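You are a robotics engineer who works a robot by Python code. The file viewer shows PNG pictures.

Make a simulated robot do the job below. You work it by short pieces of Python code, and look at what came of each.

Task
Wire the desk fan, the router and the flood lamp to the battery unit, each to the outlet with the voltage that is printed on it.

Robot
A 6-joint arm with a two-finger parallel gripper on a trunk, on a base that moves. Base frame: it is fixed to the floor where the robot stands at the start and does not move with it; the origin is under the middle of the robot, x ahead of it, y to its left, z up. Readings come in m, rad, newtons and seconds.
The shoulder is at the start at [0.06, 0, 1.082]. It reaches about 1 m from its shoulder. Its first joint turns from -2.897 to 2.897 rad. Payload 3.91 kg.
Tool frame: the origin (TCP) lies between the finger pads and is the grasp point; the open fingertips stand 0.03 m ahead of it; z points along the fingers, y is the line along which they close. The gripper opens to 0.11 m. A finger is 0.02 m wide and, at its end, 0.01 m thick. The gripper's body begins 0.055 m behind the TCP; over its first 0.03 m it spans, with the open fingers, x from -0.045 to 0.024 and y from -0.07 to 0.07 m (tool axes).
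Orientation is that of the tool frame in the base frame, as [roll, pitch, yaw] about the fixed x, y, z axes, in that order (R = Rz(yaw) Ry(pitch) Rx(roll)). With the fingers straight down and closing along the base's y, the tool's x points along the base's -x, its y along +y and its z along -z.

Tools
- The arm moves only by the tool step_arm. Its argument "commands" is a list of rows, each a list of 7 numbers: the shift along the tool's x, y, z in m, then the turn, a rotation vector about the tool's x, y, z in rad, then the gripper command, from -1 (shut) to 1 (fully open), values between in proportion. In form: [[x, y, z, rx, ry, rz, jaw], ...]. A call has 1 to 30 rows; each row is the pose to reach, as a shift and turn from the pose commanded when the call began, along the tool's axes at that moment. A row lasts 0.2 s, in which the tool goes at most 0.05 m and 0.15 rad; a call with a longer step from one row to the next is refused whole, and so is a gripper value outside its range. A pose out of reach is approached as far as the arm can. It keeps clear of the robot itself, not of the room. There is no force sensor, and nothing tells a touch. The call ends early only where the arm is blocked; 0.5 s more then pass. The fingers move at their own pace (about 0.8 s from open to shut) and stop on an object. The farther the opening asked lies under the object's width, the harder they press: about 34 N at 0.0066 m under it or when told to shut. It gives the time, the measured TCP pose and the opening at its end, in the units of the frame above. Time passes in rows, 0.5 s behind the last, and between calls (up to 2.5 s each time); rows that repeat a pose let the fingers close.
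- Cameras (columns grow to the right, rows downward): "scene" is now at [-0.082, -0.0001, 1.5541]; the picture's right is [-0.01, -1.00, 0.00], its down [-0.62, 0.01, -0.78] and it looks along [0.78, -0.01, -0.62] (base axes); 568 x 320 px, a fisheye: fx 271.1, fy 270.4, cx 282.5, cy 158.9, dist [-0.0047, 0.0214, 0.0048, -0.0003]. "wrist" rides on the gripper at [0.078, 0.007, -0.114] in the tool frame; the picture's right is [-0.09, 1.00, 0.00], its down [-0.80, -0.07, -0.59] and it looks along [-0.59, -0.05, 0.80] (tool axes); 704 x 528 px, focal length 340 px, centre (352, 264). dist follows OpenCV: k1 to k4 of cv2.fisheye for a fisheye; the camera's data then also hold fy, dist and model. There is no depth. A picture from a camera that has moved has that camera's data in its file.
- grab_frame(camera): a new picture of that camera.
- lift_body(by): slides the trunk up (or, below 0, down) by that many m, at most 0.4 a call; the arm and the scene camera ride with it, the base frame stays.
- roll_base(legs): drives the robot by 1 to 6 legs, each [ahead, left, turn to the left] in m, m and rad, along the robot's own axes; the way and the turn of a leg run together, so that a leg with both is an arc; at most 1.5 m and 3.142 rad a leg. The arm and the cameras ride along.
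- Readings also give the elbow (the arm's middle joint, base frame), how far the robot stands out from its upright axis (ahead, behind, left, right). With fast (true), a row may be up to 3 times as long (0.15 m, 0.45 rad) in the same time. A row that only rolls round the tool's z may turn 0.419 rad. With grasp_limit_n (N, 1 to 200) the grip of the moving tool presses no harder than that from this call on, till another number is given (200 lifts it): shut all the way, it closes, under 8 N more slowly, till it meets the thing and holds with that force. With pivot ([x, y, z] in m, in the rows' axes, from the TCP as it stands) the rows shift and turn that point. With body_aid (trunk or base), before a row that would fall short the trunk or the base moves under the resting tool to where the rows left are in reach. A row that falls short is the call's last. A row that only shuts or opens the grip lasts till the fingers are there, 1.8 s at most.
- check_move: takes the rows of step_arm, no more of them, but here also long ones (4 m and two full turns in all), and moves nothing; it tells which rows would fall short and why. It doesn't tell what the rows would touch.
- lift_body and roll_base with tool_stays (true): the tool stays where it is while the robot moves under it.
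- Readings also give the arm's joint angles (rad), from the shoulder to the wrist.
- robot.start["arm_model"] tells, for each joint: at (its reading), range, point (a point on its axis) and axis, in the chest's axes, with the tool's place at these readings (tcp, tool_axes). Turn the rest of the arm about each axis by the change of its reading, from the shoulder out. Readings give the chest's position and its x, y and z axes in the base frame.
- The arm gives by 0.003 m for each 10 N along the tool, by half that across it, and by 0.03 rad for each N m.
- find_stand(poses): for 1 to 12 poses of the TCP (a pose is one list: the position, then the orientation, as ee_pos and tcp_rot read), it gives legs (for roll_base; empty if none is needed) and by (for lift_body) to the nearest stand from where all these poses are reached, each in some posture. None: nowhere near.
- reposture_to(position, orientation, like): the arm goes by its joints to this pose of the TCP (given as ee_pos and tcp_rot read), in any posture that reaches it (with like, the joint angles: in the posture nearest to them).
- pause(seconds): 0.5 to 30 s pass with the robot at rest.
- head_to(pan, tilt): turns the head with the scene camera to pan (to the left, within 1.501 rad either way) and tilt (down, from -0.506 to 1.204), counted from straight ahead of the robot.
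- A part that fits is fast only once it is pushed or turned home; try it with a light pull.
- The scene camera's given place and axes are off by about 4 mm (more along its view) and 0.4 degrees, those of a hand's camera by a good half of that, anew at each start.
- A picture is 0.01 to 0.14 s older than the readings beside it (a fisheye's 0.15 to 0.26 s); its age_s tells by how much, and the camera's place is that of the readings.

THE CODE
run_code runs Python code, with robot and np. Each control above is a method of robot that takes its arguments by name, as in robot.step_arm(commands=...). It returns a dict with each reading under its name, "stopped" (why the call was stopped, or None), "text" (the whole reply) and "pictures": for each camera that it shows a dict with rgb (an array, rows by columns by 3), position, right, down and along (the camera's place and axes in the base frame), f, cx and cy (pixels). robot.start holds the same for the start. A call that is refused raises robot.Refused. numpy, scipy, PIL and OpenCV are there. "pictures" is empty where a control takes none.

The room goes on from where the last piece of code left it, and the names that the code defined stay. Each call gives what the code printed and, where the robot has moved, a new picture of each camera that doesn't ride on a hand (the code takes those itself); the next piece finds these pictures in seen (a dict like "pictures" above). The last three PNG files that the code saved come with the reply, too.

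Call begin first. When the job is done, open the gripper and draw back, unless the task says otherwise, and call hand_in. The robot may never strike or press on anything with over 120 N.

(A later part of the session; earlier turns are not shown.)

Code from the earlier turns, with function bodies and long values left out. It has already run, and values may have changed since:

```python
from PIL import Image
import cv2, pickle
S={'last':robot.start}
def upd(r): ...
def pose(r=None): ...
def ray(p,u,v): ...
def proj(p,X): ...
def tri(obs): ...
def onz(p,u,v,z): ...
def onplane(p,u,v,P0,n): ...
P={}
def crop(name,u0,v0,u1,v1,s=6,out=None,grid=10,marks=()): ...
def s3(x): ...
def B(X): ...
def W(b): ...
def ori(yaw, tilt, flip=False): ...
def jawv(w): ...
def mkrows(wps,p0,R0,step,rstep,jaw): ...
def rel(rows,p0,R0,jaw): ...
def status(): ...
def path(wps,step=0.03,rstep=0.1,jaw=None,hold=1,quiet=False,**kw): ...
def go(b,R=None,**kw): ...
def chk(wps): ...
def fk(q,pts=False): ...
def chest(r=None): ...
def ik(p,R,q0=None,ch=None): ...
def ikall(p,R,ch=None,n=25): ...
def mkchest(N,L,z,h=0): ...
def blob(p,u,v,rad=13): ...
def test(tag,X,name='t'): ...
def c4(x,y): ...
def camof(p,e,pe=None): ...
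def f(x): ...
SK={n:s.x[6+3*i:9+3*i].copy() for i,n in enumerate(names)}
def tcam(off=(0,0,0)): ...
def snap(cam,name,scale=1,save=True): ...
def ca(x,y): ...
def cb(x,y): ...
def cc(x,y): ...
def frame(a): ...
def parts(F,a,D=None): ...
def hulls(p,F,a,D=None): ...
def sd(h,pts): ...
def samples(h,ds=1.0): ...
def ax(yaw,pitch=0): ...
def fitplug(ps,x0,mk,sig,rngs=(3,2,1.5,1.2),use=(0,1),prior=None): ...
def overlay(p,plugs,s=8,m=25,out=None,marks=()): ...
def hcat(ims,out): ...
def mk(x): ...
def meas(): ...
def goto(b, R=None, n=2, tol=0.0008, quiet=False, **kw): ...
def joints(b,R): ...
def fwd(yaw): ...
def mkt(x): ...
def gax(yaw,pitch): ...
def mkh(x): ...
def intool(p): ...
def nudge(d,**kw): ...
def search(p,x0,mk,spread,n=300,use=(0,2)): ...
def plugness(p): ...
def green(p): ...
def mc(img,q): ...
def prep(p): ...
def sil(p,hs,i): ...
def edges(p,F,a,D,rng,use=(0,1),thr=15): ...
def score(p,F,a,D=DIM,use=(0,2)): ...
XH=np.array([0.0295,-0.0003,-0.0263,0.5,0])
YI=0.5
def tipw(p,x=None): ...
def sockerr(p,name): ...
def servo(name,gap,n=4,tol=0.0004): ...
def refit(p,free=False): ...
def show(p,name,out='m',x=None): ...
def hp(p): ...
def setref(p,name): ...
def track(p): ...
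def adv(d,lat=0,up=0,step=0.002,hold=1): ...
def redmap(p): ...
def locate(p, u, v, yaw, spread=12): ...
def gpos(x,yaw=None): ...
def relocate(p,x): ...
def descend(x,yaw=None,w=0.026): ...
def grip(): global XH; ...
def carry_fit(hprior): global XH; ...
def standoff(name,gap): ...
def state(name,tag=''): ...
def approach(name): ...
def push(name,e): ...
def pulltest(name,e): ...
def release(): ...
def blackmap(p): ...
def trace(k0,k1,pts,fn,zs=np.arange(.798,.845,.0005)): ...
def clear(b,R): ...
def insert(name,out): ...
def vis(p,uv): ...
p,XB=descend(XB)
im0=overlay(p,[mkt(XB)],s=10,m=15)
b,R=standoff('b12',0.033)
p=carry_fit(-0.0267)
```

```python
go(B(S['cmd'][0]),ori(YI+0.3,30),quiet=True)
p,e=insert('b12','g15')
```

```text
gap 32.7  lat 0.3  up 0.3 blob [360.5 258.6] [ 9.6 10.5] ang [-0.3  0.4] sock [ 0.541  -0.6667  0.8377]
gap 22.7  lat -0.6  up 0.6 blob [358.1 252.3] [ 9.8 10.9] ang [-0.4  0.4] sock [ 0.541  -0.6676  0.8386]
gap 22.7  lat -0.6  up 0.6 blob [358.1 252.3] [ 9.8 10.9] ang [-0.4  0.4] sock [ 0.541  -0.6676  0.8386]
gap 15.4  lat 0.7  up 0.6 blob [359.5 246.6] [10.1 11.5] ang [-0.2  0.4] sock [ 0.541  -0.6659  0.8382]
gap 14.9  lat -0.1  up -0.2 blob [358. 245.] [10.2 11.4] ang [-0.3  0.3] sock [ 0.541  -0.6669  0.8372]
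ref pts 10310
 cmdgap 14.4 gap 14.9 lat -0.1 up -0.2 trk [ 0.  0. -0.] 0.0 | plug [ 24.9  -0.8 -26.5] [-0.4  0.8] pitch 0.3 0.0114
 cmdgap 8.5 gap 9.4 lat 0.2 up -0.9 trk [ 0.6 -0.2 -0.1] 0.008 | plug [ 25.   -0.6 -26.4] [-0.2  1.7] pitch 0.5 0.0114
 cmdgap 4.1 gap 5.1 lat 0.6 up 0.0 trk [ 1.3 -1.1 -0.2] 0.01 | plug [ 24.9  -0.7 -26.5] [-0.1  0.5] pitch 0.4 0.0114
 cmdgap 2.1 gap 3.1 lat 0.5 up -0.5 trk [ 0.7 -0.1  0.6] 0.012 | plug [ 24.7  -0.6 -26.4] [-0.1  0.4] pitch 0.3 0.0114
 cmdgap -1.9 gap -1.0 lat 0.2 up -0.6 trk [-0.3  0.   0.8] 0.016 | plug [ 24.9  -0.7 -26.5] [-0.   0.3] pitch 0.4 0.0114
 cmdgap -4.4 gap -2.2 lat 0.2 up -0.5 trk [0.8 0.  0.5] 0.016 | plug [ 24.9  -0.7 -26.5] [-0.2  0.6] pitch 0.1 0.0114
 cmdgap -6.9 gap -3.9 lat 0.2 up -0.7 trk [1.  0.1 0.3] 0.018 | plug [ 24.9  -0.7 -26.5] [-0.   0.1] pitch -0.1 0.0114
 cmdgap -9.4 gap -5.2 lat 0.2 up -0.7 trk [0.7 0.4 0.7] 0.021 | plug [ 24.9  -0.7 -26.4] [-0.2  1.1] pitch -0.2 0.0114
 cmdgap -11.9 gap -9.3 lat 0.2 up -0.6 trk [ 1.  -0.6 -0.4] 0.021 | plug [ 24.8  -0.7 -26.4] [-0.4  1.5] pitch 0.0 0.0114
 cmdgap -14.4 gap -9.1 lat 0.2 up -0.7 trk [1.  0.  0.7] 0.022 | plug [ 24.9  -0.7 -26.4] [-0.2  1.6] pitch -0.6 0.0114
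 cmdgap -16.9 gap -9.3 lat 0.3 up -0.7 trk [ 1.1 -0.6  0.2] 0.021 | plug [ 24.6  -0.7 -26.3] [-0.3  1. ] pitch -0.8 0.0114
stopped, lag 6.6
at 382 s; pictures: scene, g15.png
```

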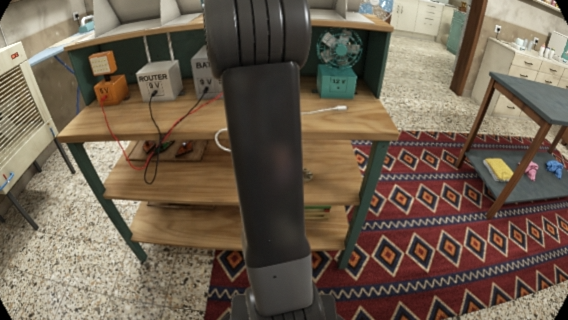

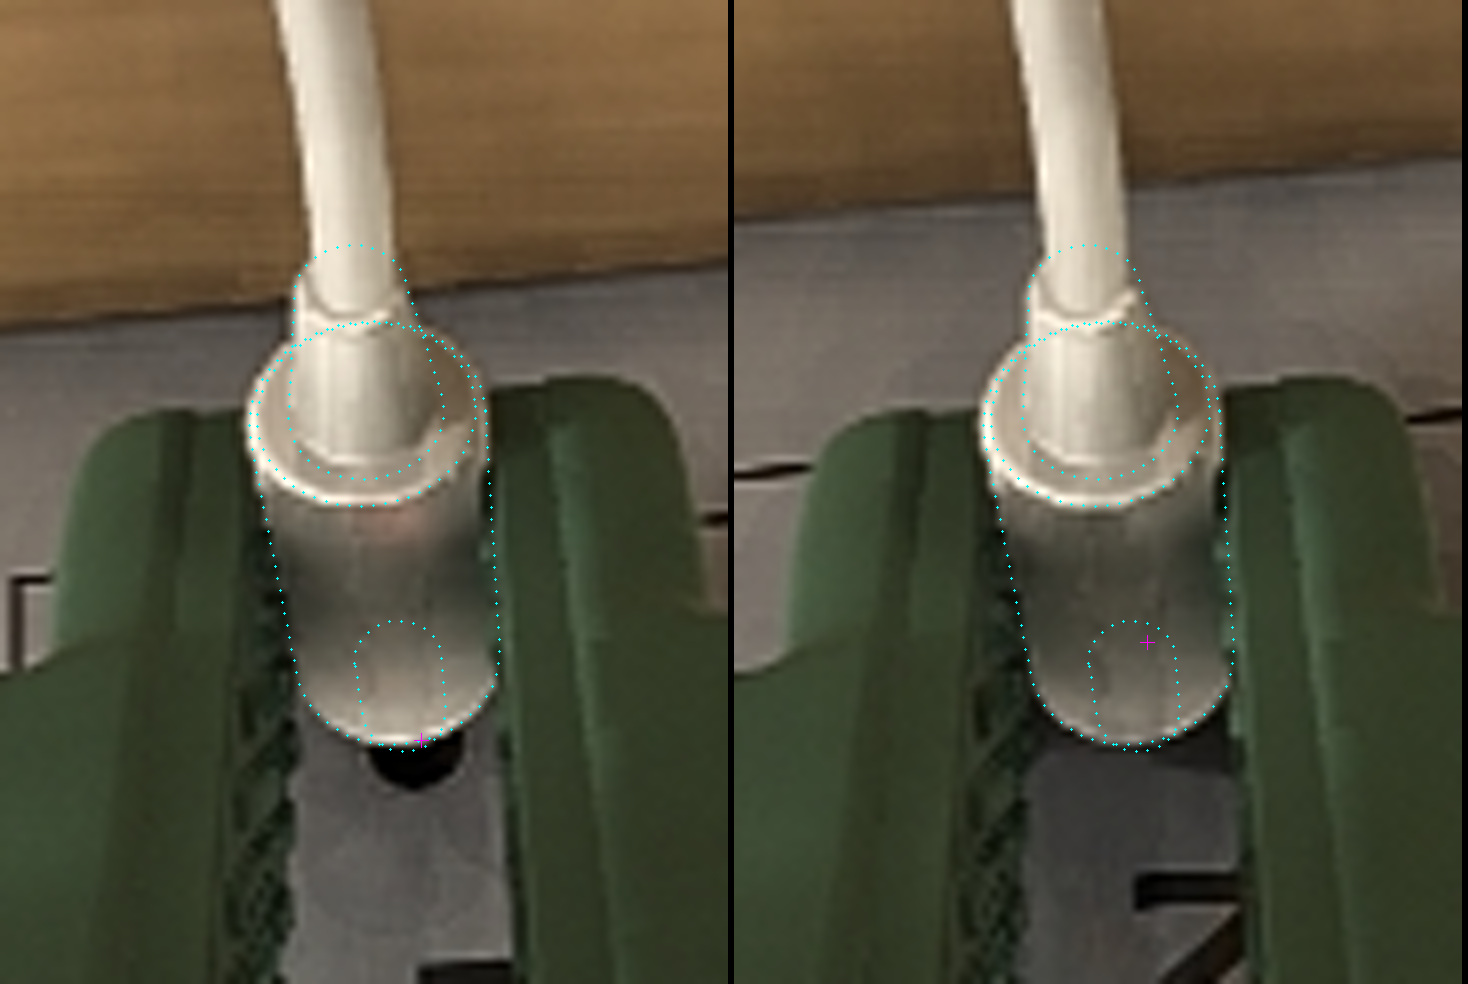

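```python
print(pulltest('b12',e));release()
path([(W([0.455,-0.75,0.92]),ori(-25,30)),(W([0.445,-0.86,0.89]),ori(-70,30))],jaw=jawv(0.06),hold=3)
p=snap('wrist','h1',2)
```

```text
relax cmdgap -10.3 gap -9.2 lat 0.3 up -0.8 trk [ 1.1 -0.3  1.4] 0.021 | plug [ 24.8  -0.7 -26.4] [-0.3  1.6] pitch 0.1 0.0114
pull cmdgap -9.0 gap -9.2 lat 0.3 up -0.8 trk [ 1.1 -0.3  1.3] 0.021 | plug [ 24.9  -0.7 -26.4] [-0.3  1.7] pitch 0.1 0.0114
press cmdgap -14.5 gap -9.4 lat 0.2 up -0.7 trk [-0.9 -0.1 -0.1] 0.021 | plug [ 24.8  -0.7 -26.4] [-0.3  1.3] pitch -0.4 0.0114
rest cmdgap -11.0 gap -9.3 lat 0.3 up -0.9 trk [ 1.8 -0.2  0.5] 0.023 | plug [ 24.8  -0.7 -26.4] [-0.3  1. ] pitch 0.0 0.0114
4.7470146455536044e-05
TCP(b) [ 0.4437 -0.858   0.8898] tilt 30.2 yaw -69.9 grip 0.0599 q [-0.042, 0.408, 0.0, 1.293, -0.517, 1.312, 1.374] stop None
  err mm [-1.3  2.  -0.2] rot [-0.0032 -0.0034  0.0007]
at 392 s; pictures: scene, h1.png
```

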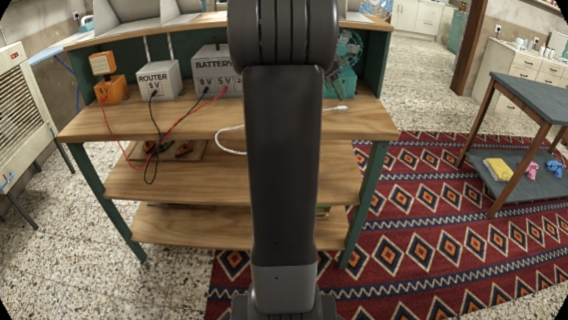

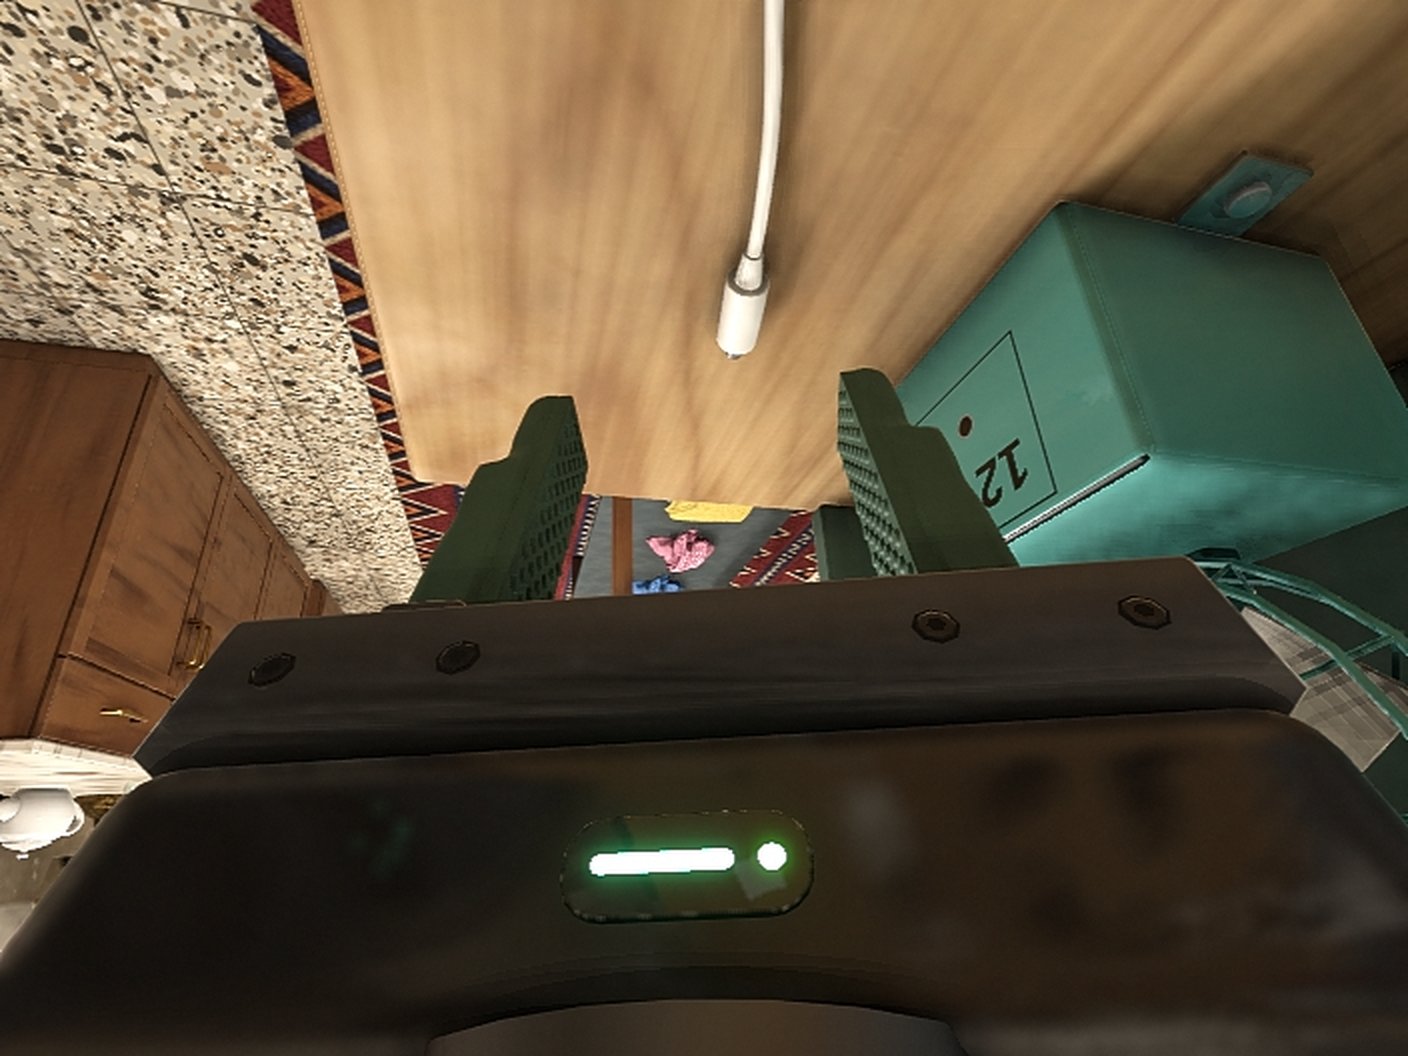

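```python
XA=locate(P['h1'],371,156,-78,10)
for y in (XA[3],-70):print(clear(gpos(XA,y),ori(y,30)))
crop('s4',405,25,470,110,10,'a6',grid=10);crop('s6',305,15,375,100,10,'a7',grid=10)
```

```text
plug [  0.4733  -0.9097   0.8047 -79.4265   0.0066] [0.0002 0.0004 0.0003 0.2966 0.4563] 0.046
({'fan': np.float64(10.5)}, 'wristN 0.450')
({'fan': np.float64(16.8)}, 'wristN 0.433')
at 392 s; pictures: a6.png, a7.png
```

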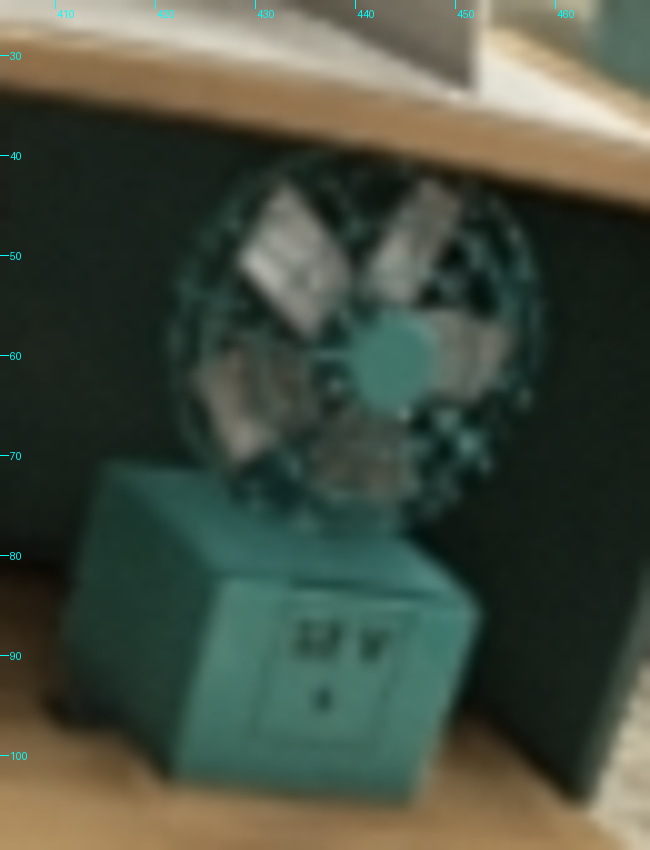

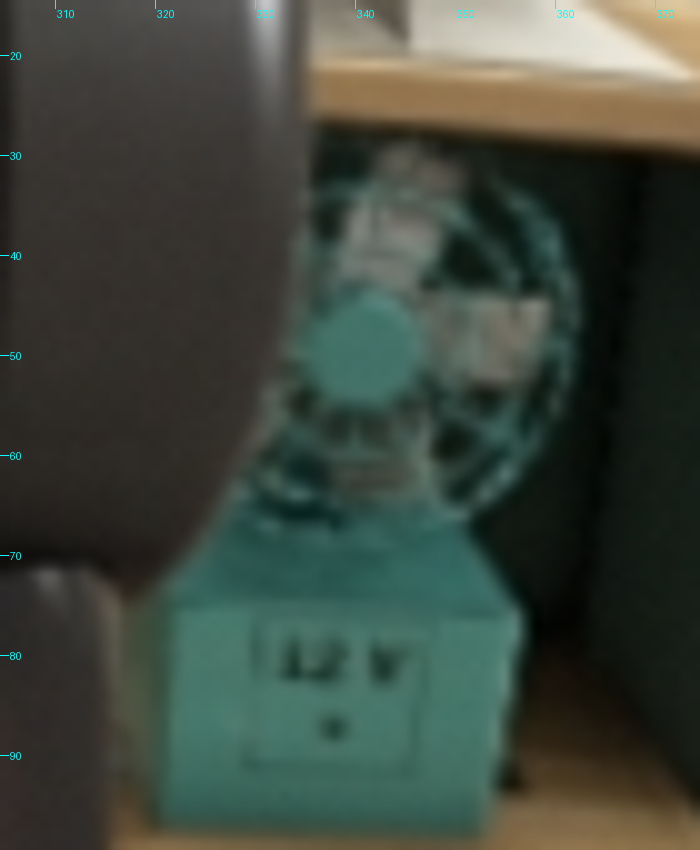

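```python
hub=B(tri([(P['s4'],443.7,60.4),(P['s6'],340.6,49.4)])[0]);sk=B(tri([(P['s4'],436.6,94.2),(P['s6'],337.7,87.2)])[0]);print(hub,sk)
if hub[0]-sk[0]>-0.003:
    FW=0.027
    p,XA=descend(XA,-70,w=0.028);im0=overlay(p,[mkt(XA)],s=10,m=15)
    hcat([im0,grip()],'g16')
```

```text
[ 0.5623 -0.8972  0.9593] [ 0.5481 -0.8971  0.8397]
at [ 0.4671 -0.883   0.8474] err [-0.3  0.4  0.2] bias [-0.2  1.2  0.5] grip 0.0275 q [0.009, 0.489, 0.0, 1.302, -0.525, 1.216, 1.37]
plug [  0.4716  -0.9094   0.8047 -79.6241   0.005 ] 0.039
at [ 0.4654 -0.8831  0.8345] err [-0.4 -0.  -0.7] bias [-0.2  1.2  0.5] grip 0.0275 q [0.009, 0.492, 0.0, 1.337, -0.532, 1.185, 1.389]
at [ 0.4661 -0.8829  0.831 ] err [ 0.4  0.2 -0.2] bias [-0.2  1.2  0.5] grip 0.0275 q [0.009, 0.494, 0.0, 1.344, -0.534, 1.178, 1.396]
plug [  0.4732  -0.9094   0.8048 -79.6195  -0.0087] 0.031
fwd 27.4 lat -2.8 h -26.3
held [ 0.0286 -0.0005 -0.0262  0.3609  0.1939] 0.07 grip 0.0114 h -0.026331424438492457
at 398 s; pictures: scene, g16.png
```

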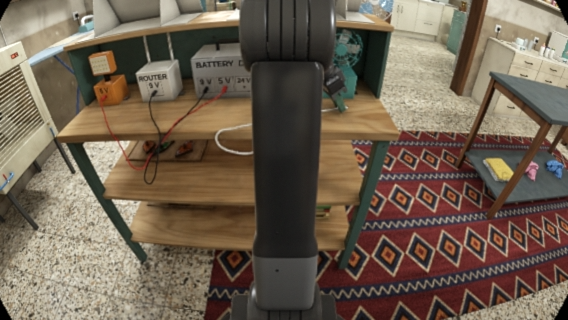

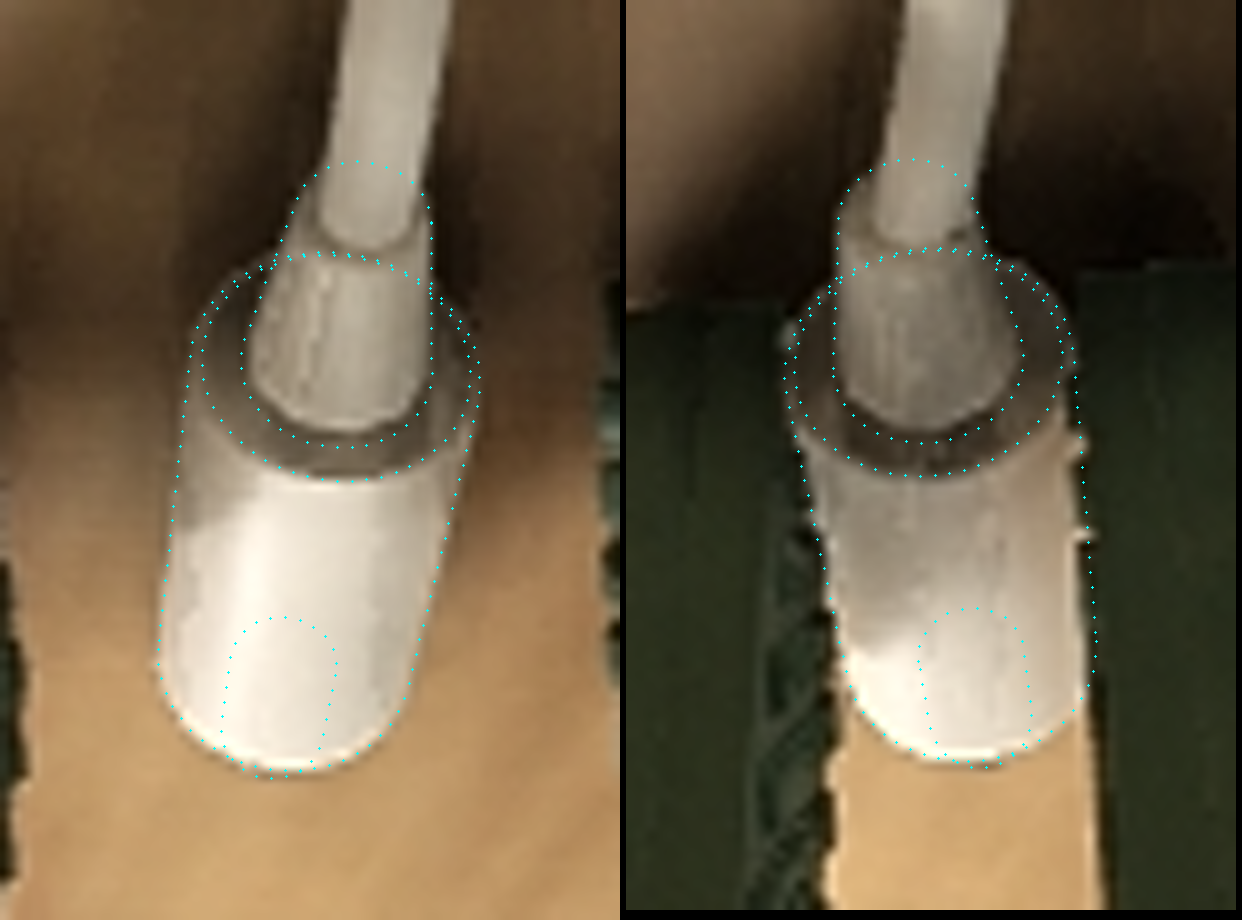

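```python
def green(p):
    im=cv2.GaussianBlur(p['rgb'].astype(float),(0,0),0.8);return (im[...,1]>im[...,0]+2)&(im[...,1]>im[...,2]+2)&(im[...,2]<im[...,0]+8)
def plugness(p):
    im=p['rgb'].astype(float)
    if S['col']=='black':return -im.max(2)
    if S['col']=='white':return np.minimum(im[...,2],im[...,0])
    return 200*(im[...,0]-im[...,1])/(im[...,0]+im[...,1]+20)
XH[4]=0;XH[3]=0
b,R=standoff('fan',0.033)
path([(W([0.455,-0.883,0.86]),ori(-68,30)),(W(b+[-0.005,0,0.012]),R),(W(b-S['bias']),R)],step=0.008,rstep=0.05,hold=2)
p=carry_fit(-0.0264);Image.fromarray(p['rgb']).save('w8.png');show(p,'fan','g17');
```

```text
TCP(b) [ 0.472  -0.8992  0.8627] tilt 30.2 yaw 0.2 grip 0.0114 q [0.23, 0.386, 0.0, 1.286, 0.133, 0.967, -0.272] stop None
  err mm [-0.7 -0.6 -0.6] rot [ 0.0057 -0.0034  0.0036]
free [ 0.0279 -0.0007 -0.0255 -0.5392  2.2872] [0.0024 0.0002 0.0012 0.3465 1.8741] 0.039
held [ 0.0291 -0.0008 -0.0264 -0.3086  0.3426] 0.058
at 405 s; pictures: scene, w8.png, g17.png
```

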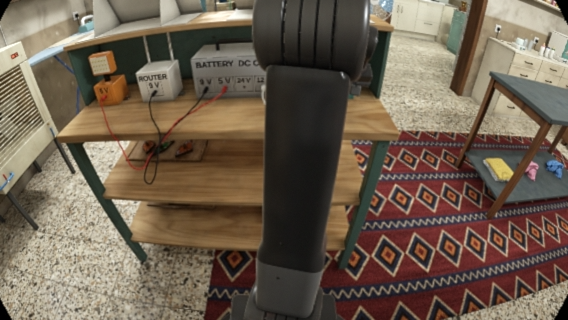

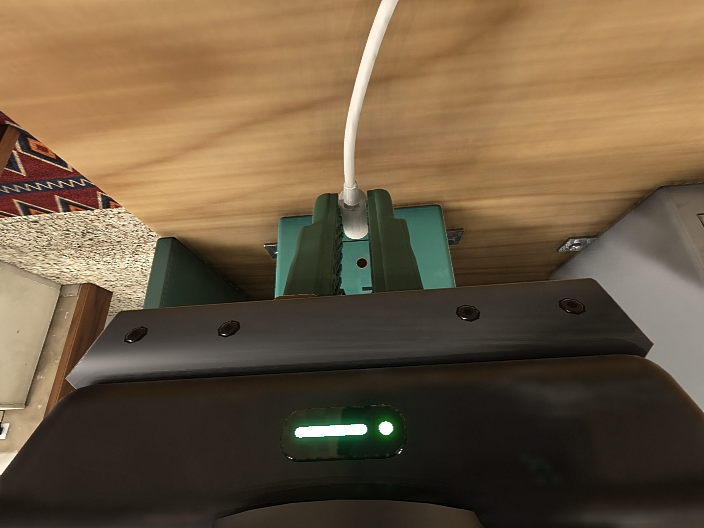

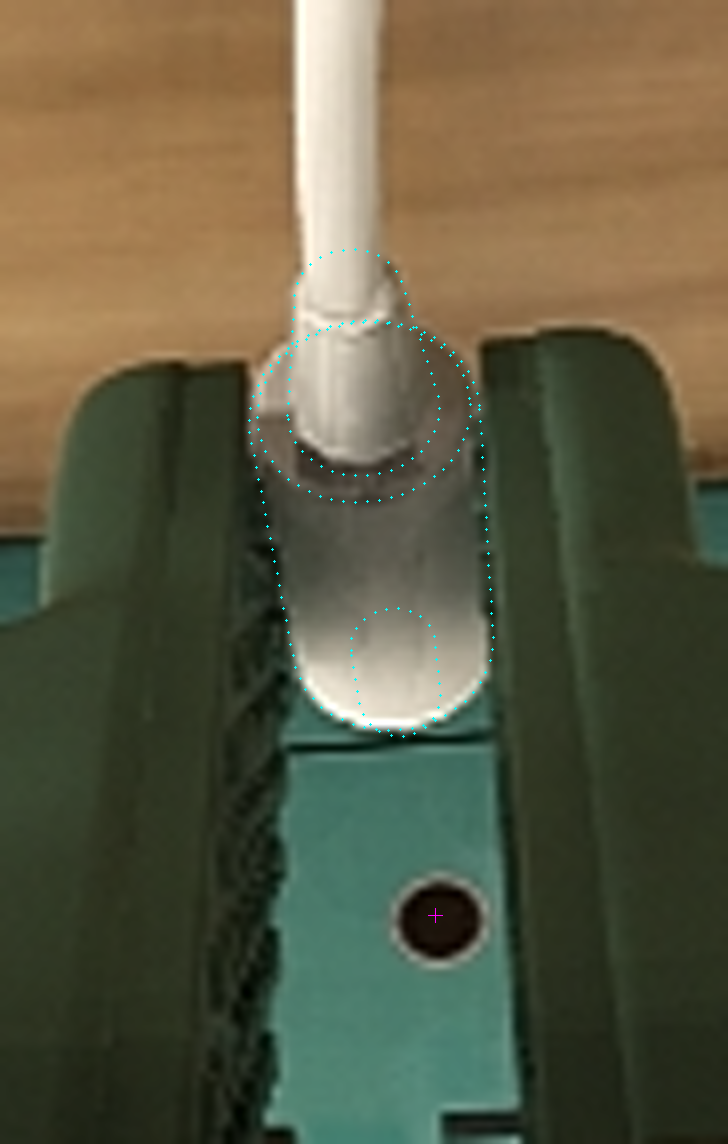

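```python
go(B(S['cmd'][0]),ori(YI+0.3,30),quiet=True)
p,e=insert('fan','g18')
```

```text
gap 31.5  lat 0.2  up 1.9 blob [360.2 263.2] [ 9.1 10. ] ang [-0.1  0.5] sock [ 0.5435 -0.8963  0.8377]
gap 24.8  lat 0.9  up -1.0 blob [360.8 254.5] [ 9.3 10.4] ang [-0.3  0.5] sock [ 0.5435 -0.898   0.8381]
gap 24.8  lat 0.9  up -1.0 blob [360.8 254.5] [ 9.3 10.3] ang [-0.3  0.5] sock [ 0.5435 -0.898   0.8381]
gap 14.6  lat -0.0  up -0.3 blob [358.2 248.2] [ 9.6 10.9] ang [-0.2  0.6] sock [ 0.5435 -0.8973  0.837 ]
ref pts 1712
 cmdgap 13.9 gap 14.6 lat -0.0 up -0.3 trk [ 0. -0. -0.] 0.0 | plug [ 29.   -0.8 -26.2] [-0.5  2.1] pitch 0.6 0.0114
 cmdgap 8.3 gap 8.1 lat -0.4 up -0.1 trk [0.2 1.  1.1] 0.008 | plug [ 29.2  -0.7 -26.3] [-0.   0.9] pitch 0.4 0.0114
 cmdgap 5.1 gap 5.5 lat -0.6 up 0.4 trk [0.3 0.8 2.3] 0.008 | plug [ 29.2  -0.7 -26.3] [0.1 0.5] pitch 0.5 0.0114
 cmdgap 2.6 gap 2.6 lat -0.4 up -0.1 trk [0.1 0.2 1. ] 0.01 | plug [ 29.1  -0.7 -26.2] [-0.2  2.1] pitch 0.6 0.0114
 cmdgap -1.4 gap -0.8 lat 0.2 up -0.6 trk [0.1 1.1 0.5] 0.013 | plug [ 29.2  -0.7 -26.3] [-0.   1.5] pitch 0.5 0.0114
 cmdgap -3.9 gap -3.2 lat 0.2 up -0.6 trk [ 0.3 -0.1  0.8] 0.014 | plug [ 29.2  -0.7 -26.2] [-0.1  2.7] pitch 0.3 0.0114
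 cmdgap -6.4 gap -4.3 lat 0.3 up -0.5 trk [ 0.5 -0.4  0.7] 0.014 | plug [ 29.2  -0.7 -26.3] [-0.2  2.6] pitch 0.2 0.0114
 cmdgap -8.9 gap -6.6 lat 0.2 up -0.6 trk [ 0.1 -0.   1.1] 0.017 | plug [ 29.   -0.7 -26.2] [-0.2  2.1] pitch -0.1 0.0114
 cmdgap -11.4 gap -8.5 lat 0.3 up -0.7 trk [-0.3  0.8  0.9] 0.017 | plug [ 29.   -0.7 -26.2] [-0.1  1.7] pitch 0.2 0.0114
 cmdgap -13.9 gap -8.9 lat 0.2 up -0.7 trk [-0.  -0.8  1.2] 0.018 | plug [ 28.9  -0.7 -26.2] [-0.3  1.9] pitch -0.4 0.0114
 cmdgap -16.4 gap -8.9 lat 0.3 up -0.7 trk [0.4 0.1 0.2] 0.018 | plug [ 29.1  -0.7 -26.3] [-0.3  2.5] pitch -0.9 0.0114
stopped, lag 7.4
at 415 s; pictures: scene, g18.png
```

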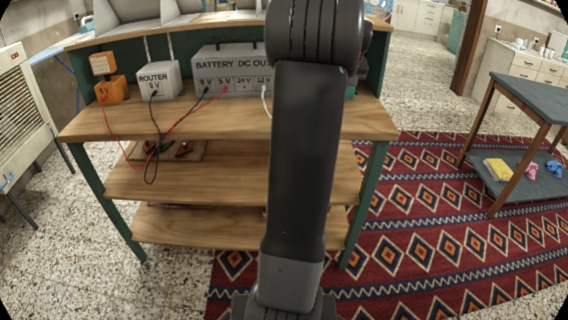

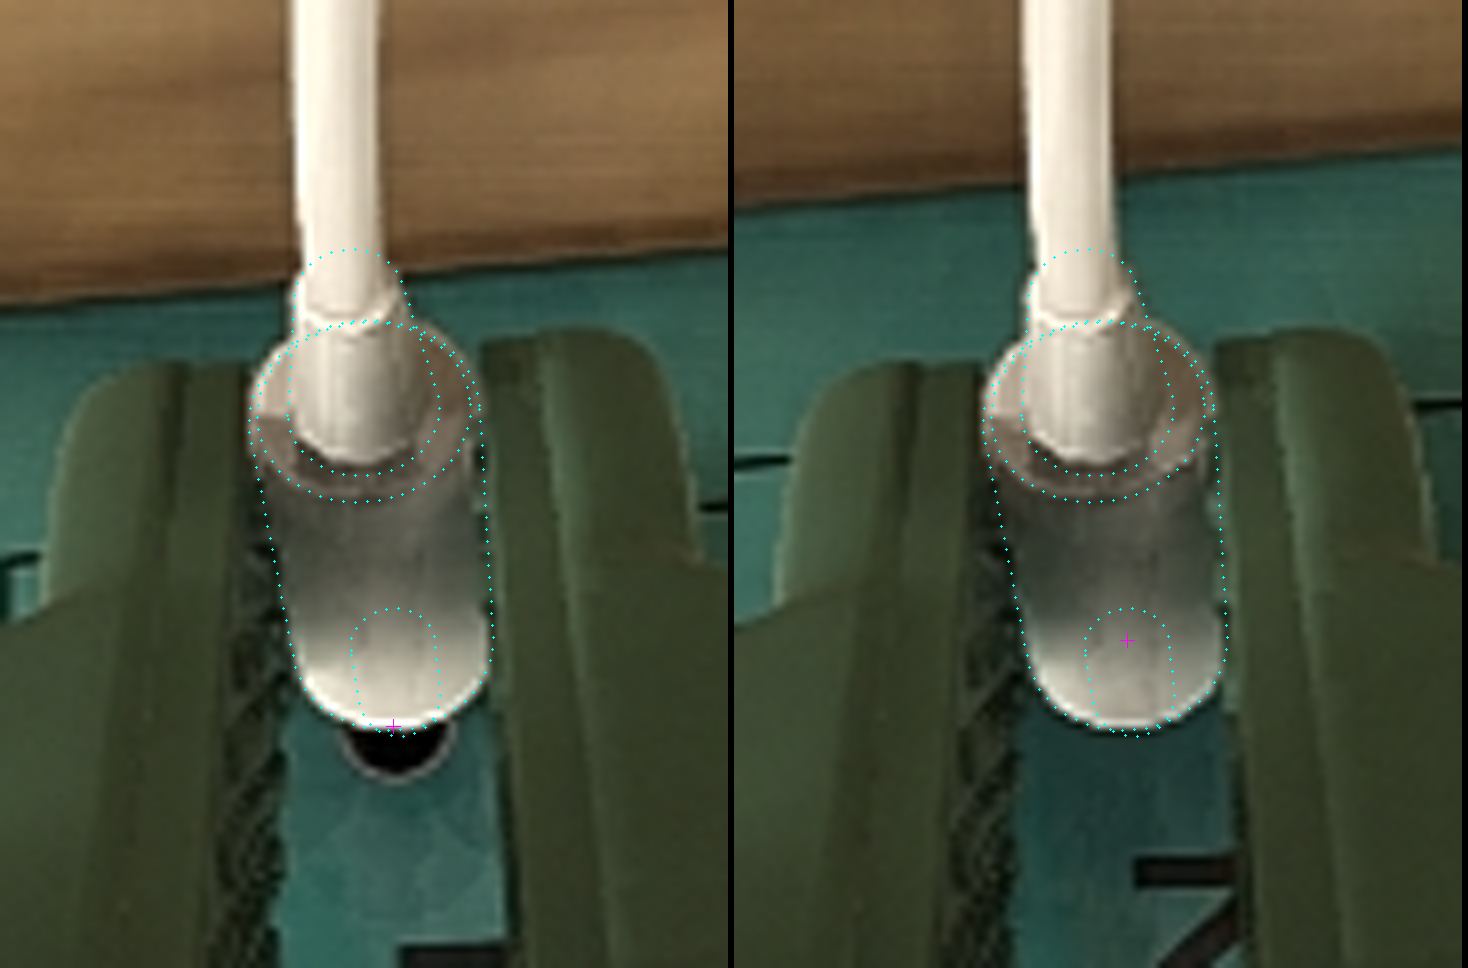

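```python
print(pulltest('fan',e));release()
go([0.45,-0.86,0.93],ori(-30,25),jaw=1,quiet=True)
go([0.45,-0.83,0.92],ori(-65,20),hold=2);snap('wrist','k1',save=False)
go([0.45,-0.78,0.92],ori(0,20),hold=2,quiet=True)
go([0.45,-0.72,0.92],ori(60,25),hold=2);snap('wrist','k2',save=False)
go([0.45,-0.58,0.92],ori(60,25),hold=2);snap('wrist','k3',save=False)
go([0.45,-0.42,0.92],ori(60,25),hold=2);snap('wrist','k4',save=False)
Image.fromarray(np.vstack([np.hstack([P[k]['rgb'][:330] for k in ks_]) for ks_ in (('k1','k2'),('k3','k4'))])).save('k.png')
```

```text
relax cmdgap -9.0 gap -8.9 lat 0.2 up -0.8 trk [-0.   0.2 -0.5] 0.017 | plug [ 29.   -0.8 -26.3] [-0.2  0.7] pitch 0.1 0.0114
pull cmdgap -7.7 gap -8.8 lat 0.2 up -0.9 trk [-0.1 -1.1  2.1] 0.017 | plug [ 29.   -0.8 -26.2] [-0.3  2.3] pitch 0.5 0.0114
press cmdgap -13.2 gap -8.9 lat 0.2 up -0.8 trk [-0.3  0.   0.2] 0.019 | plug [ 29.   -0.8 -26.3] [-0.5  2.3] pitch -0.5 0.0114
rest cmdgap -9.7 gap -8.9 lat 0.2 up -0.8 trk [ 0.3 -0.1  0.7] 0.017 | plug [ 29.   -0.8 -26.3] [-0.3  1.8] pitch 0.1 0.0114
0.00012013199761230775
TCP(b) [ 0.45   -0.8283  0.9217] tilt 19.9 yaw -65.3 grip 0.1097 q [-0.047, 0.419, 0.0, 1.119, -0.325, 1.484, 1.206] stop None
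  err mm [-0.   1.7  1.7] rot [0.0043 0.0011 0.0048]
TCP(b) [ 0.4493 -0.7197  0.9203] tilt 25.2 yaw 59.7 grip 0.1097 q [0.016, 0.379, 0.0, 1.068, 0.38, 1.478, -1.042] stop None
  err mm [-0.7  0.3  0.3] rot [ 0.002  -0.0027  0.0051]
TCP(b) [ 0.4536 -0.579   0.9208] tilt 25.1 yaw 60.0 grip 0.1097 q [-0.274, 0.396, 0.0, 1.056, 0.305, 1.379, -0.775] stop None
  err mm [3.6 1.  0.8] rot [-0.0008 -0.0017 -0.0004]
TCP(b) [ 0.4512 -0.42    0.9206] tilt 25.1 yaw 60.0 grip 0.1097 q [-0.567, 0.511, 0.0, 0.911, 0.204, 1.335, -0.48] stop None
  err mm [ 1.2 -0.   0.6] rot [-0.0008 -0.0017 -0.0004]
at 434 s; pictures: scene, k.png
```

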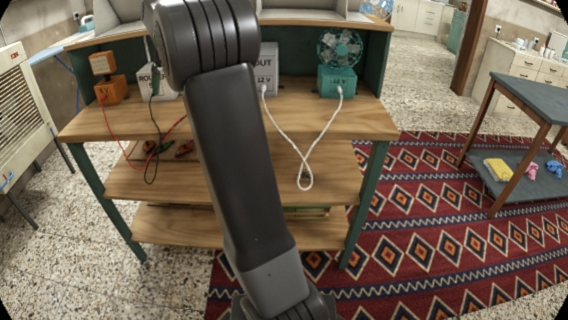

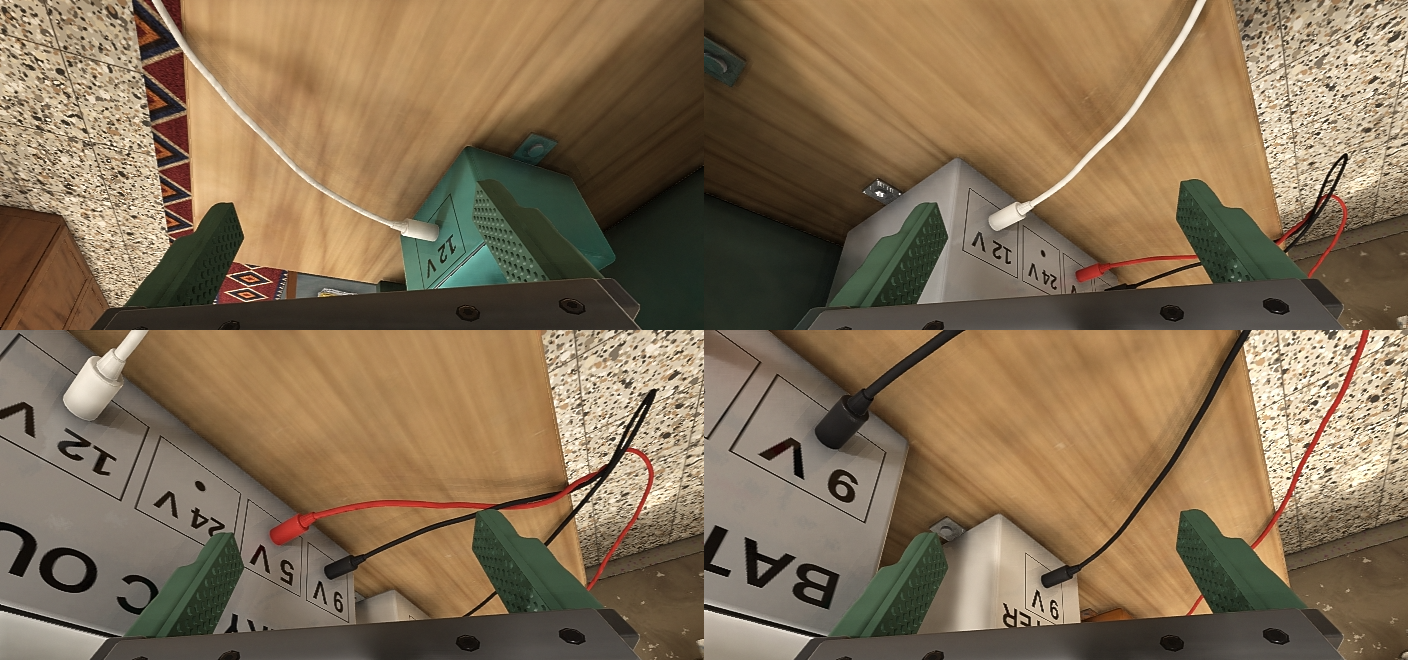

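```python
go([0.43,-0.24,0.92],ori(50,25),hold=2);snap('wrist','k5',save=False)
ims=[]
for k,n,col in (('k1','fan','white'),('k2','b12','white'),('k3','b5','red'),('k3','b9','black'),('k4','rou','black'),('k5','lamp','red')):
    S['col']=col;b=B(SK[n])
    x=search(P[k],[*b,YI,0],mkt,[.006,.001,.0015,2,2],n=200)
    x,sg,c=fitplug([P[k]],x,mkt,[.004,.0007,.0007,2,2],use=(0,2),rngs=(2,1.5,1.2),prior=[*b,YI,0])
    print(n,'gap mm %.1f +- %.1f'%((b[0]-x[0])*1e3,sg[0]*1e3),x[3:].round(1))
    ims.append(overlay(P[k],[mkt(x)],s=5,m=8))
hcat(ims,'k6');Image.fromarray(P['k5']['rgb']).save('k5.png')
```

```text
TCP(b) [ 0.4295 -0.2391  0.9187] tilt 24.8 yaw 49.9 grip 0.1097 q [-0.857, 0.735, 0.0, 0.595, 0.005, 1.381, -0.003] stop None
  err mm [-0.5  0.9 -1.3] rot [0.0036 0.0033 0.0001]
fan gap mm 0.5 +- 0.5 [0.1 0.5]
b12 gap mm -1.9 +- 0.5 [0.5 0.4]
b5 gap mm -1.5 +- 0.6 [ 1.1 -0.1]
b9 gap mm -1.9 +- 0.5 [ 1. -0.]
rou gap mm -1.1 +- 0.5 [1.4 0.3]
lamp gap mm -3.0 +- 0.6 [ 1.1 -0.9]
at 436 s; pictures: scene, k6.png, k5.png
```

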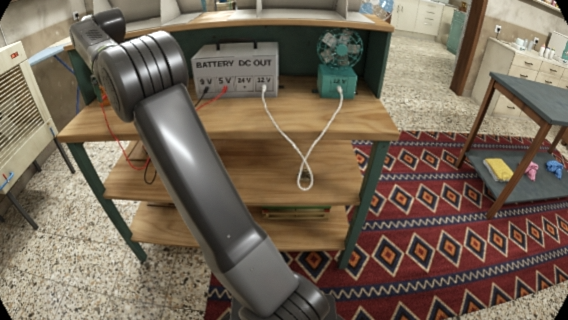

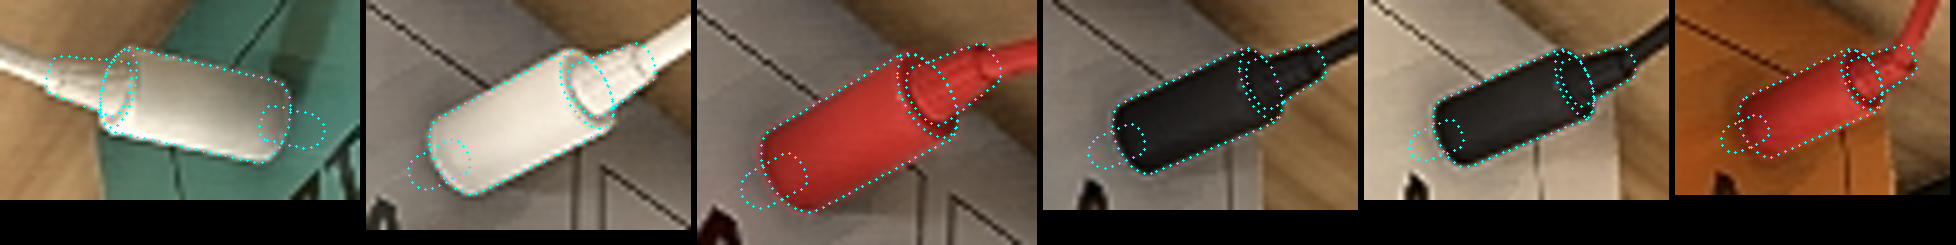

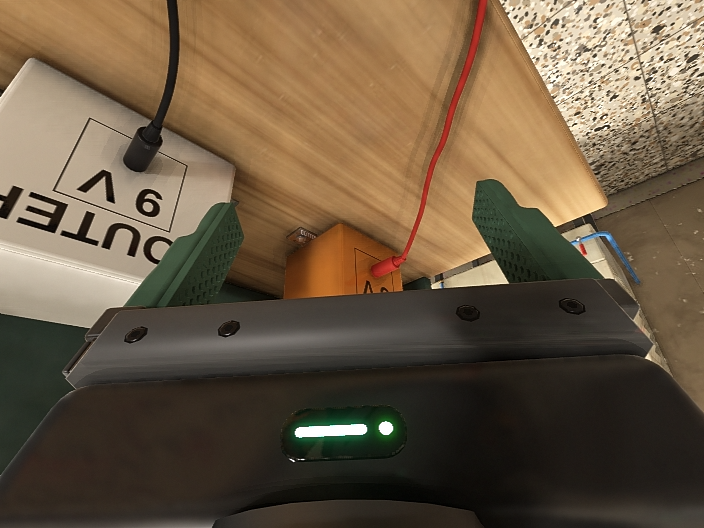

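```python
path([(W([0.43,-0.40,0.94]),ori(40,25)),(W([0.44,-0.85,0.94]),ori(40,25)),(W([0.45,-0.951,0.92]),ori(60,25))],hold=2)
snap('wrist','k7',save=False);S['col']='white';b=B(SK['fan'])
x=search(P['k7'],[*b,YI,0],mkt,[.006,.001,.0015,2,2],n=200)
x,sg,c=fitplug([P['k7']],x,mkt,[.004,.0007,.0007,2,2],use=(0,2),rngs=(2,1.5,1.2),prior=[*b,YI,0])
print('fan gap mm %.1f +- %.1f'%((b[0]-x[0])*1e3,sg[0]*1e3));overlay(P['k7'],[mkt(x)],s=8,m=30,out='k8')
path([(W([0.42,-0.95,0.97]),ori(20,20)),(W([0.30,-1.15,1.0]),ori(-30,10))],hold=2)
upd(robot.head_to(pan=0.28,tilt=0.5));upd(robot.pause(seconds=3))
snap('scene','fin',save=False);crop('fin',90,40,470,280,4,'fin',grid=0)
```

```text
TCP(b) [ 0.4531 -0.9511  0.9203] tilt 25.0 yaw 59.8 grip 0.1097 q [0.452, 0.578, 0.0, 0.778, 0.438, 1.737, -1.398] stop None
  err mm [ 3.1 -0.1  0.3] rot [-0.0016  0.0003  0.0042]
fan gap mm -1.0 +- 0.6
TCP(b) [ 0.3011 -1.1501  1.0007] tilt 9.6 yaw -30.0 grip 0.1097 q [0.747, 0.524, 0.0, 0.656, 0.031, 1.801, -0.202] stop None
  err mm [ 1.1 -0.1  0.7] rot [-0.0014  0.0065  0.001 ]
at 451 s; pictures: scene, k8.png, fin.png
```

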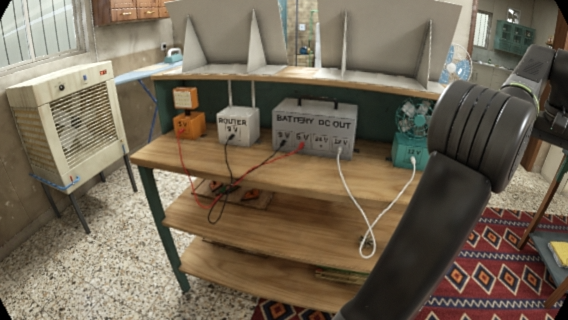

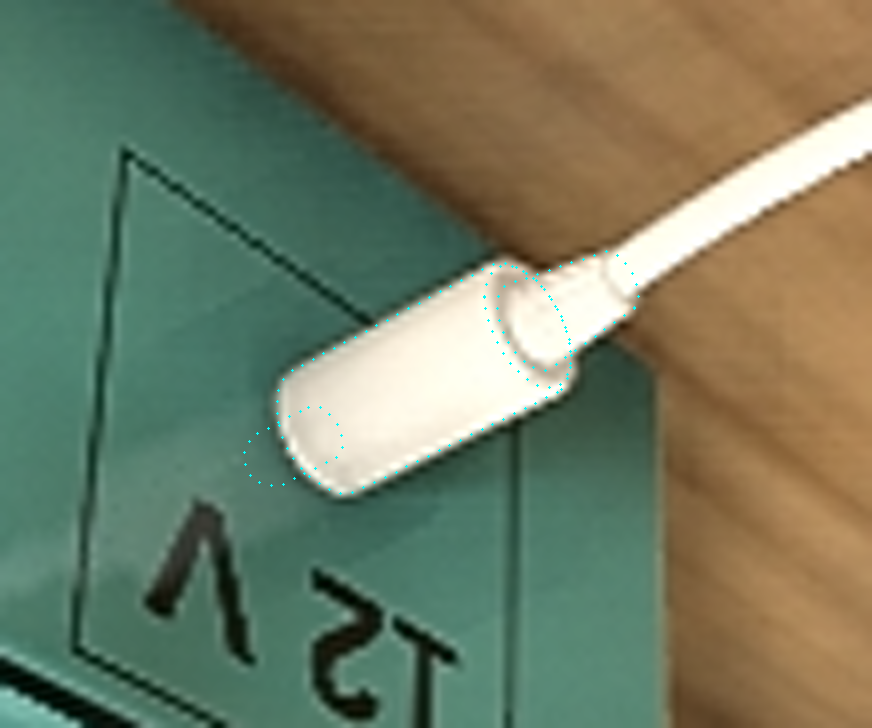

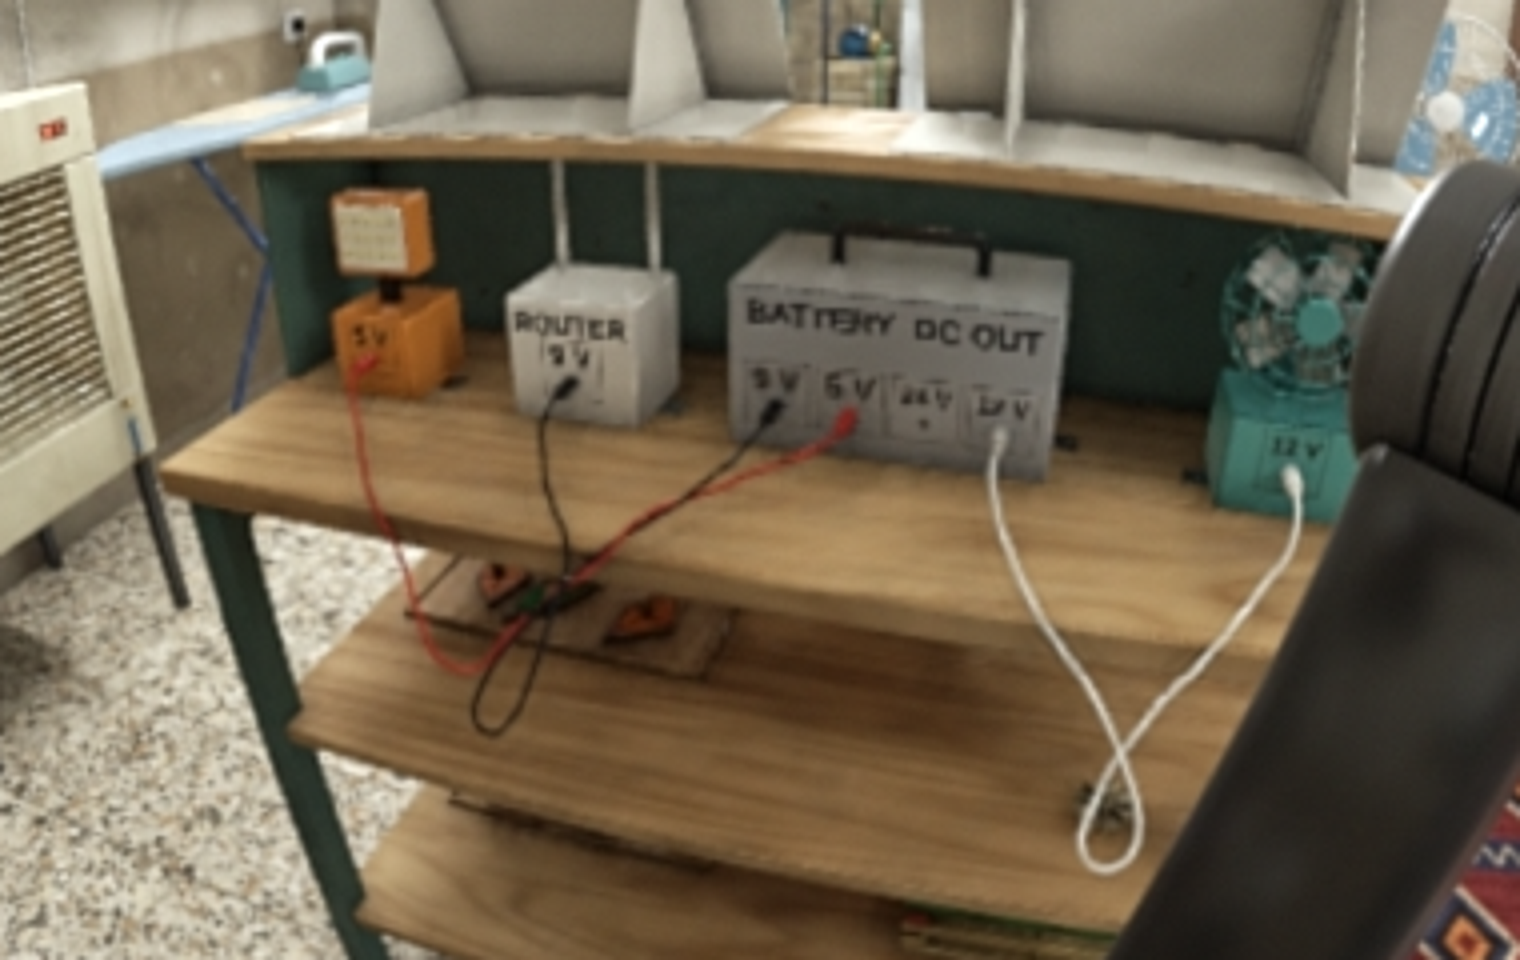

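Request:
hand_in()

```text
Handed in.
```

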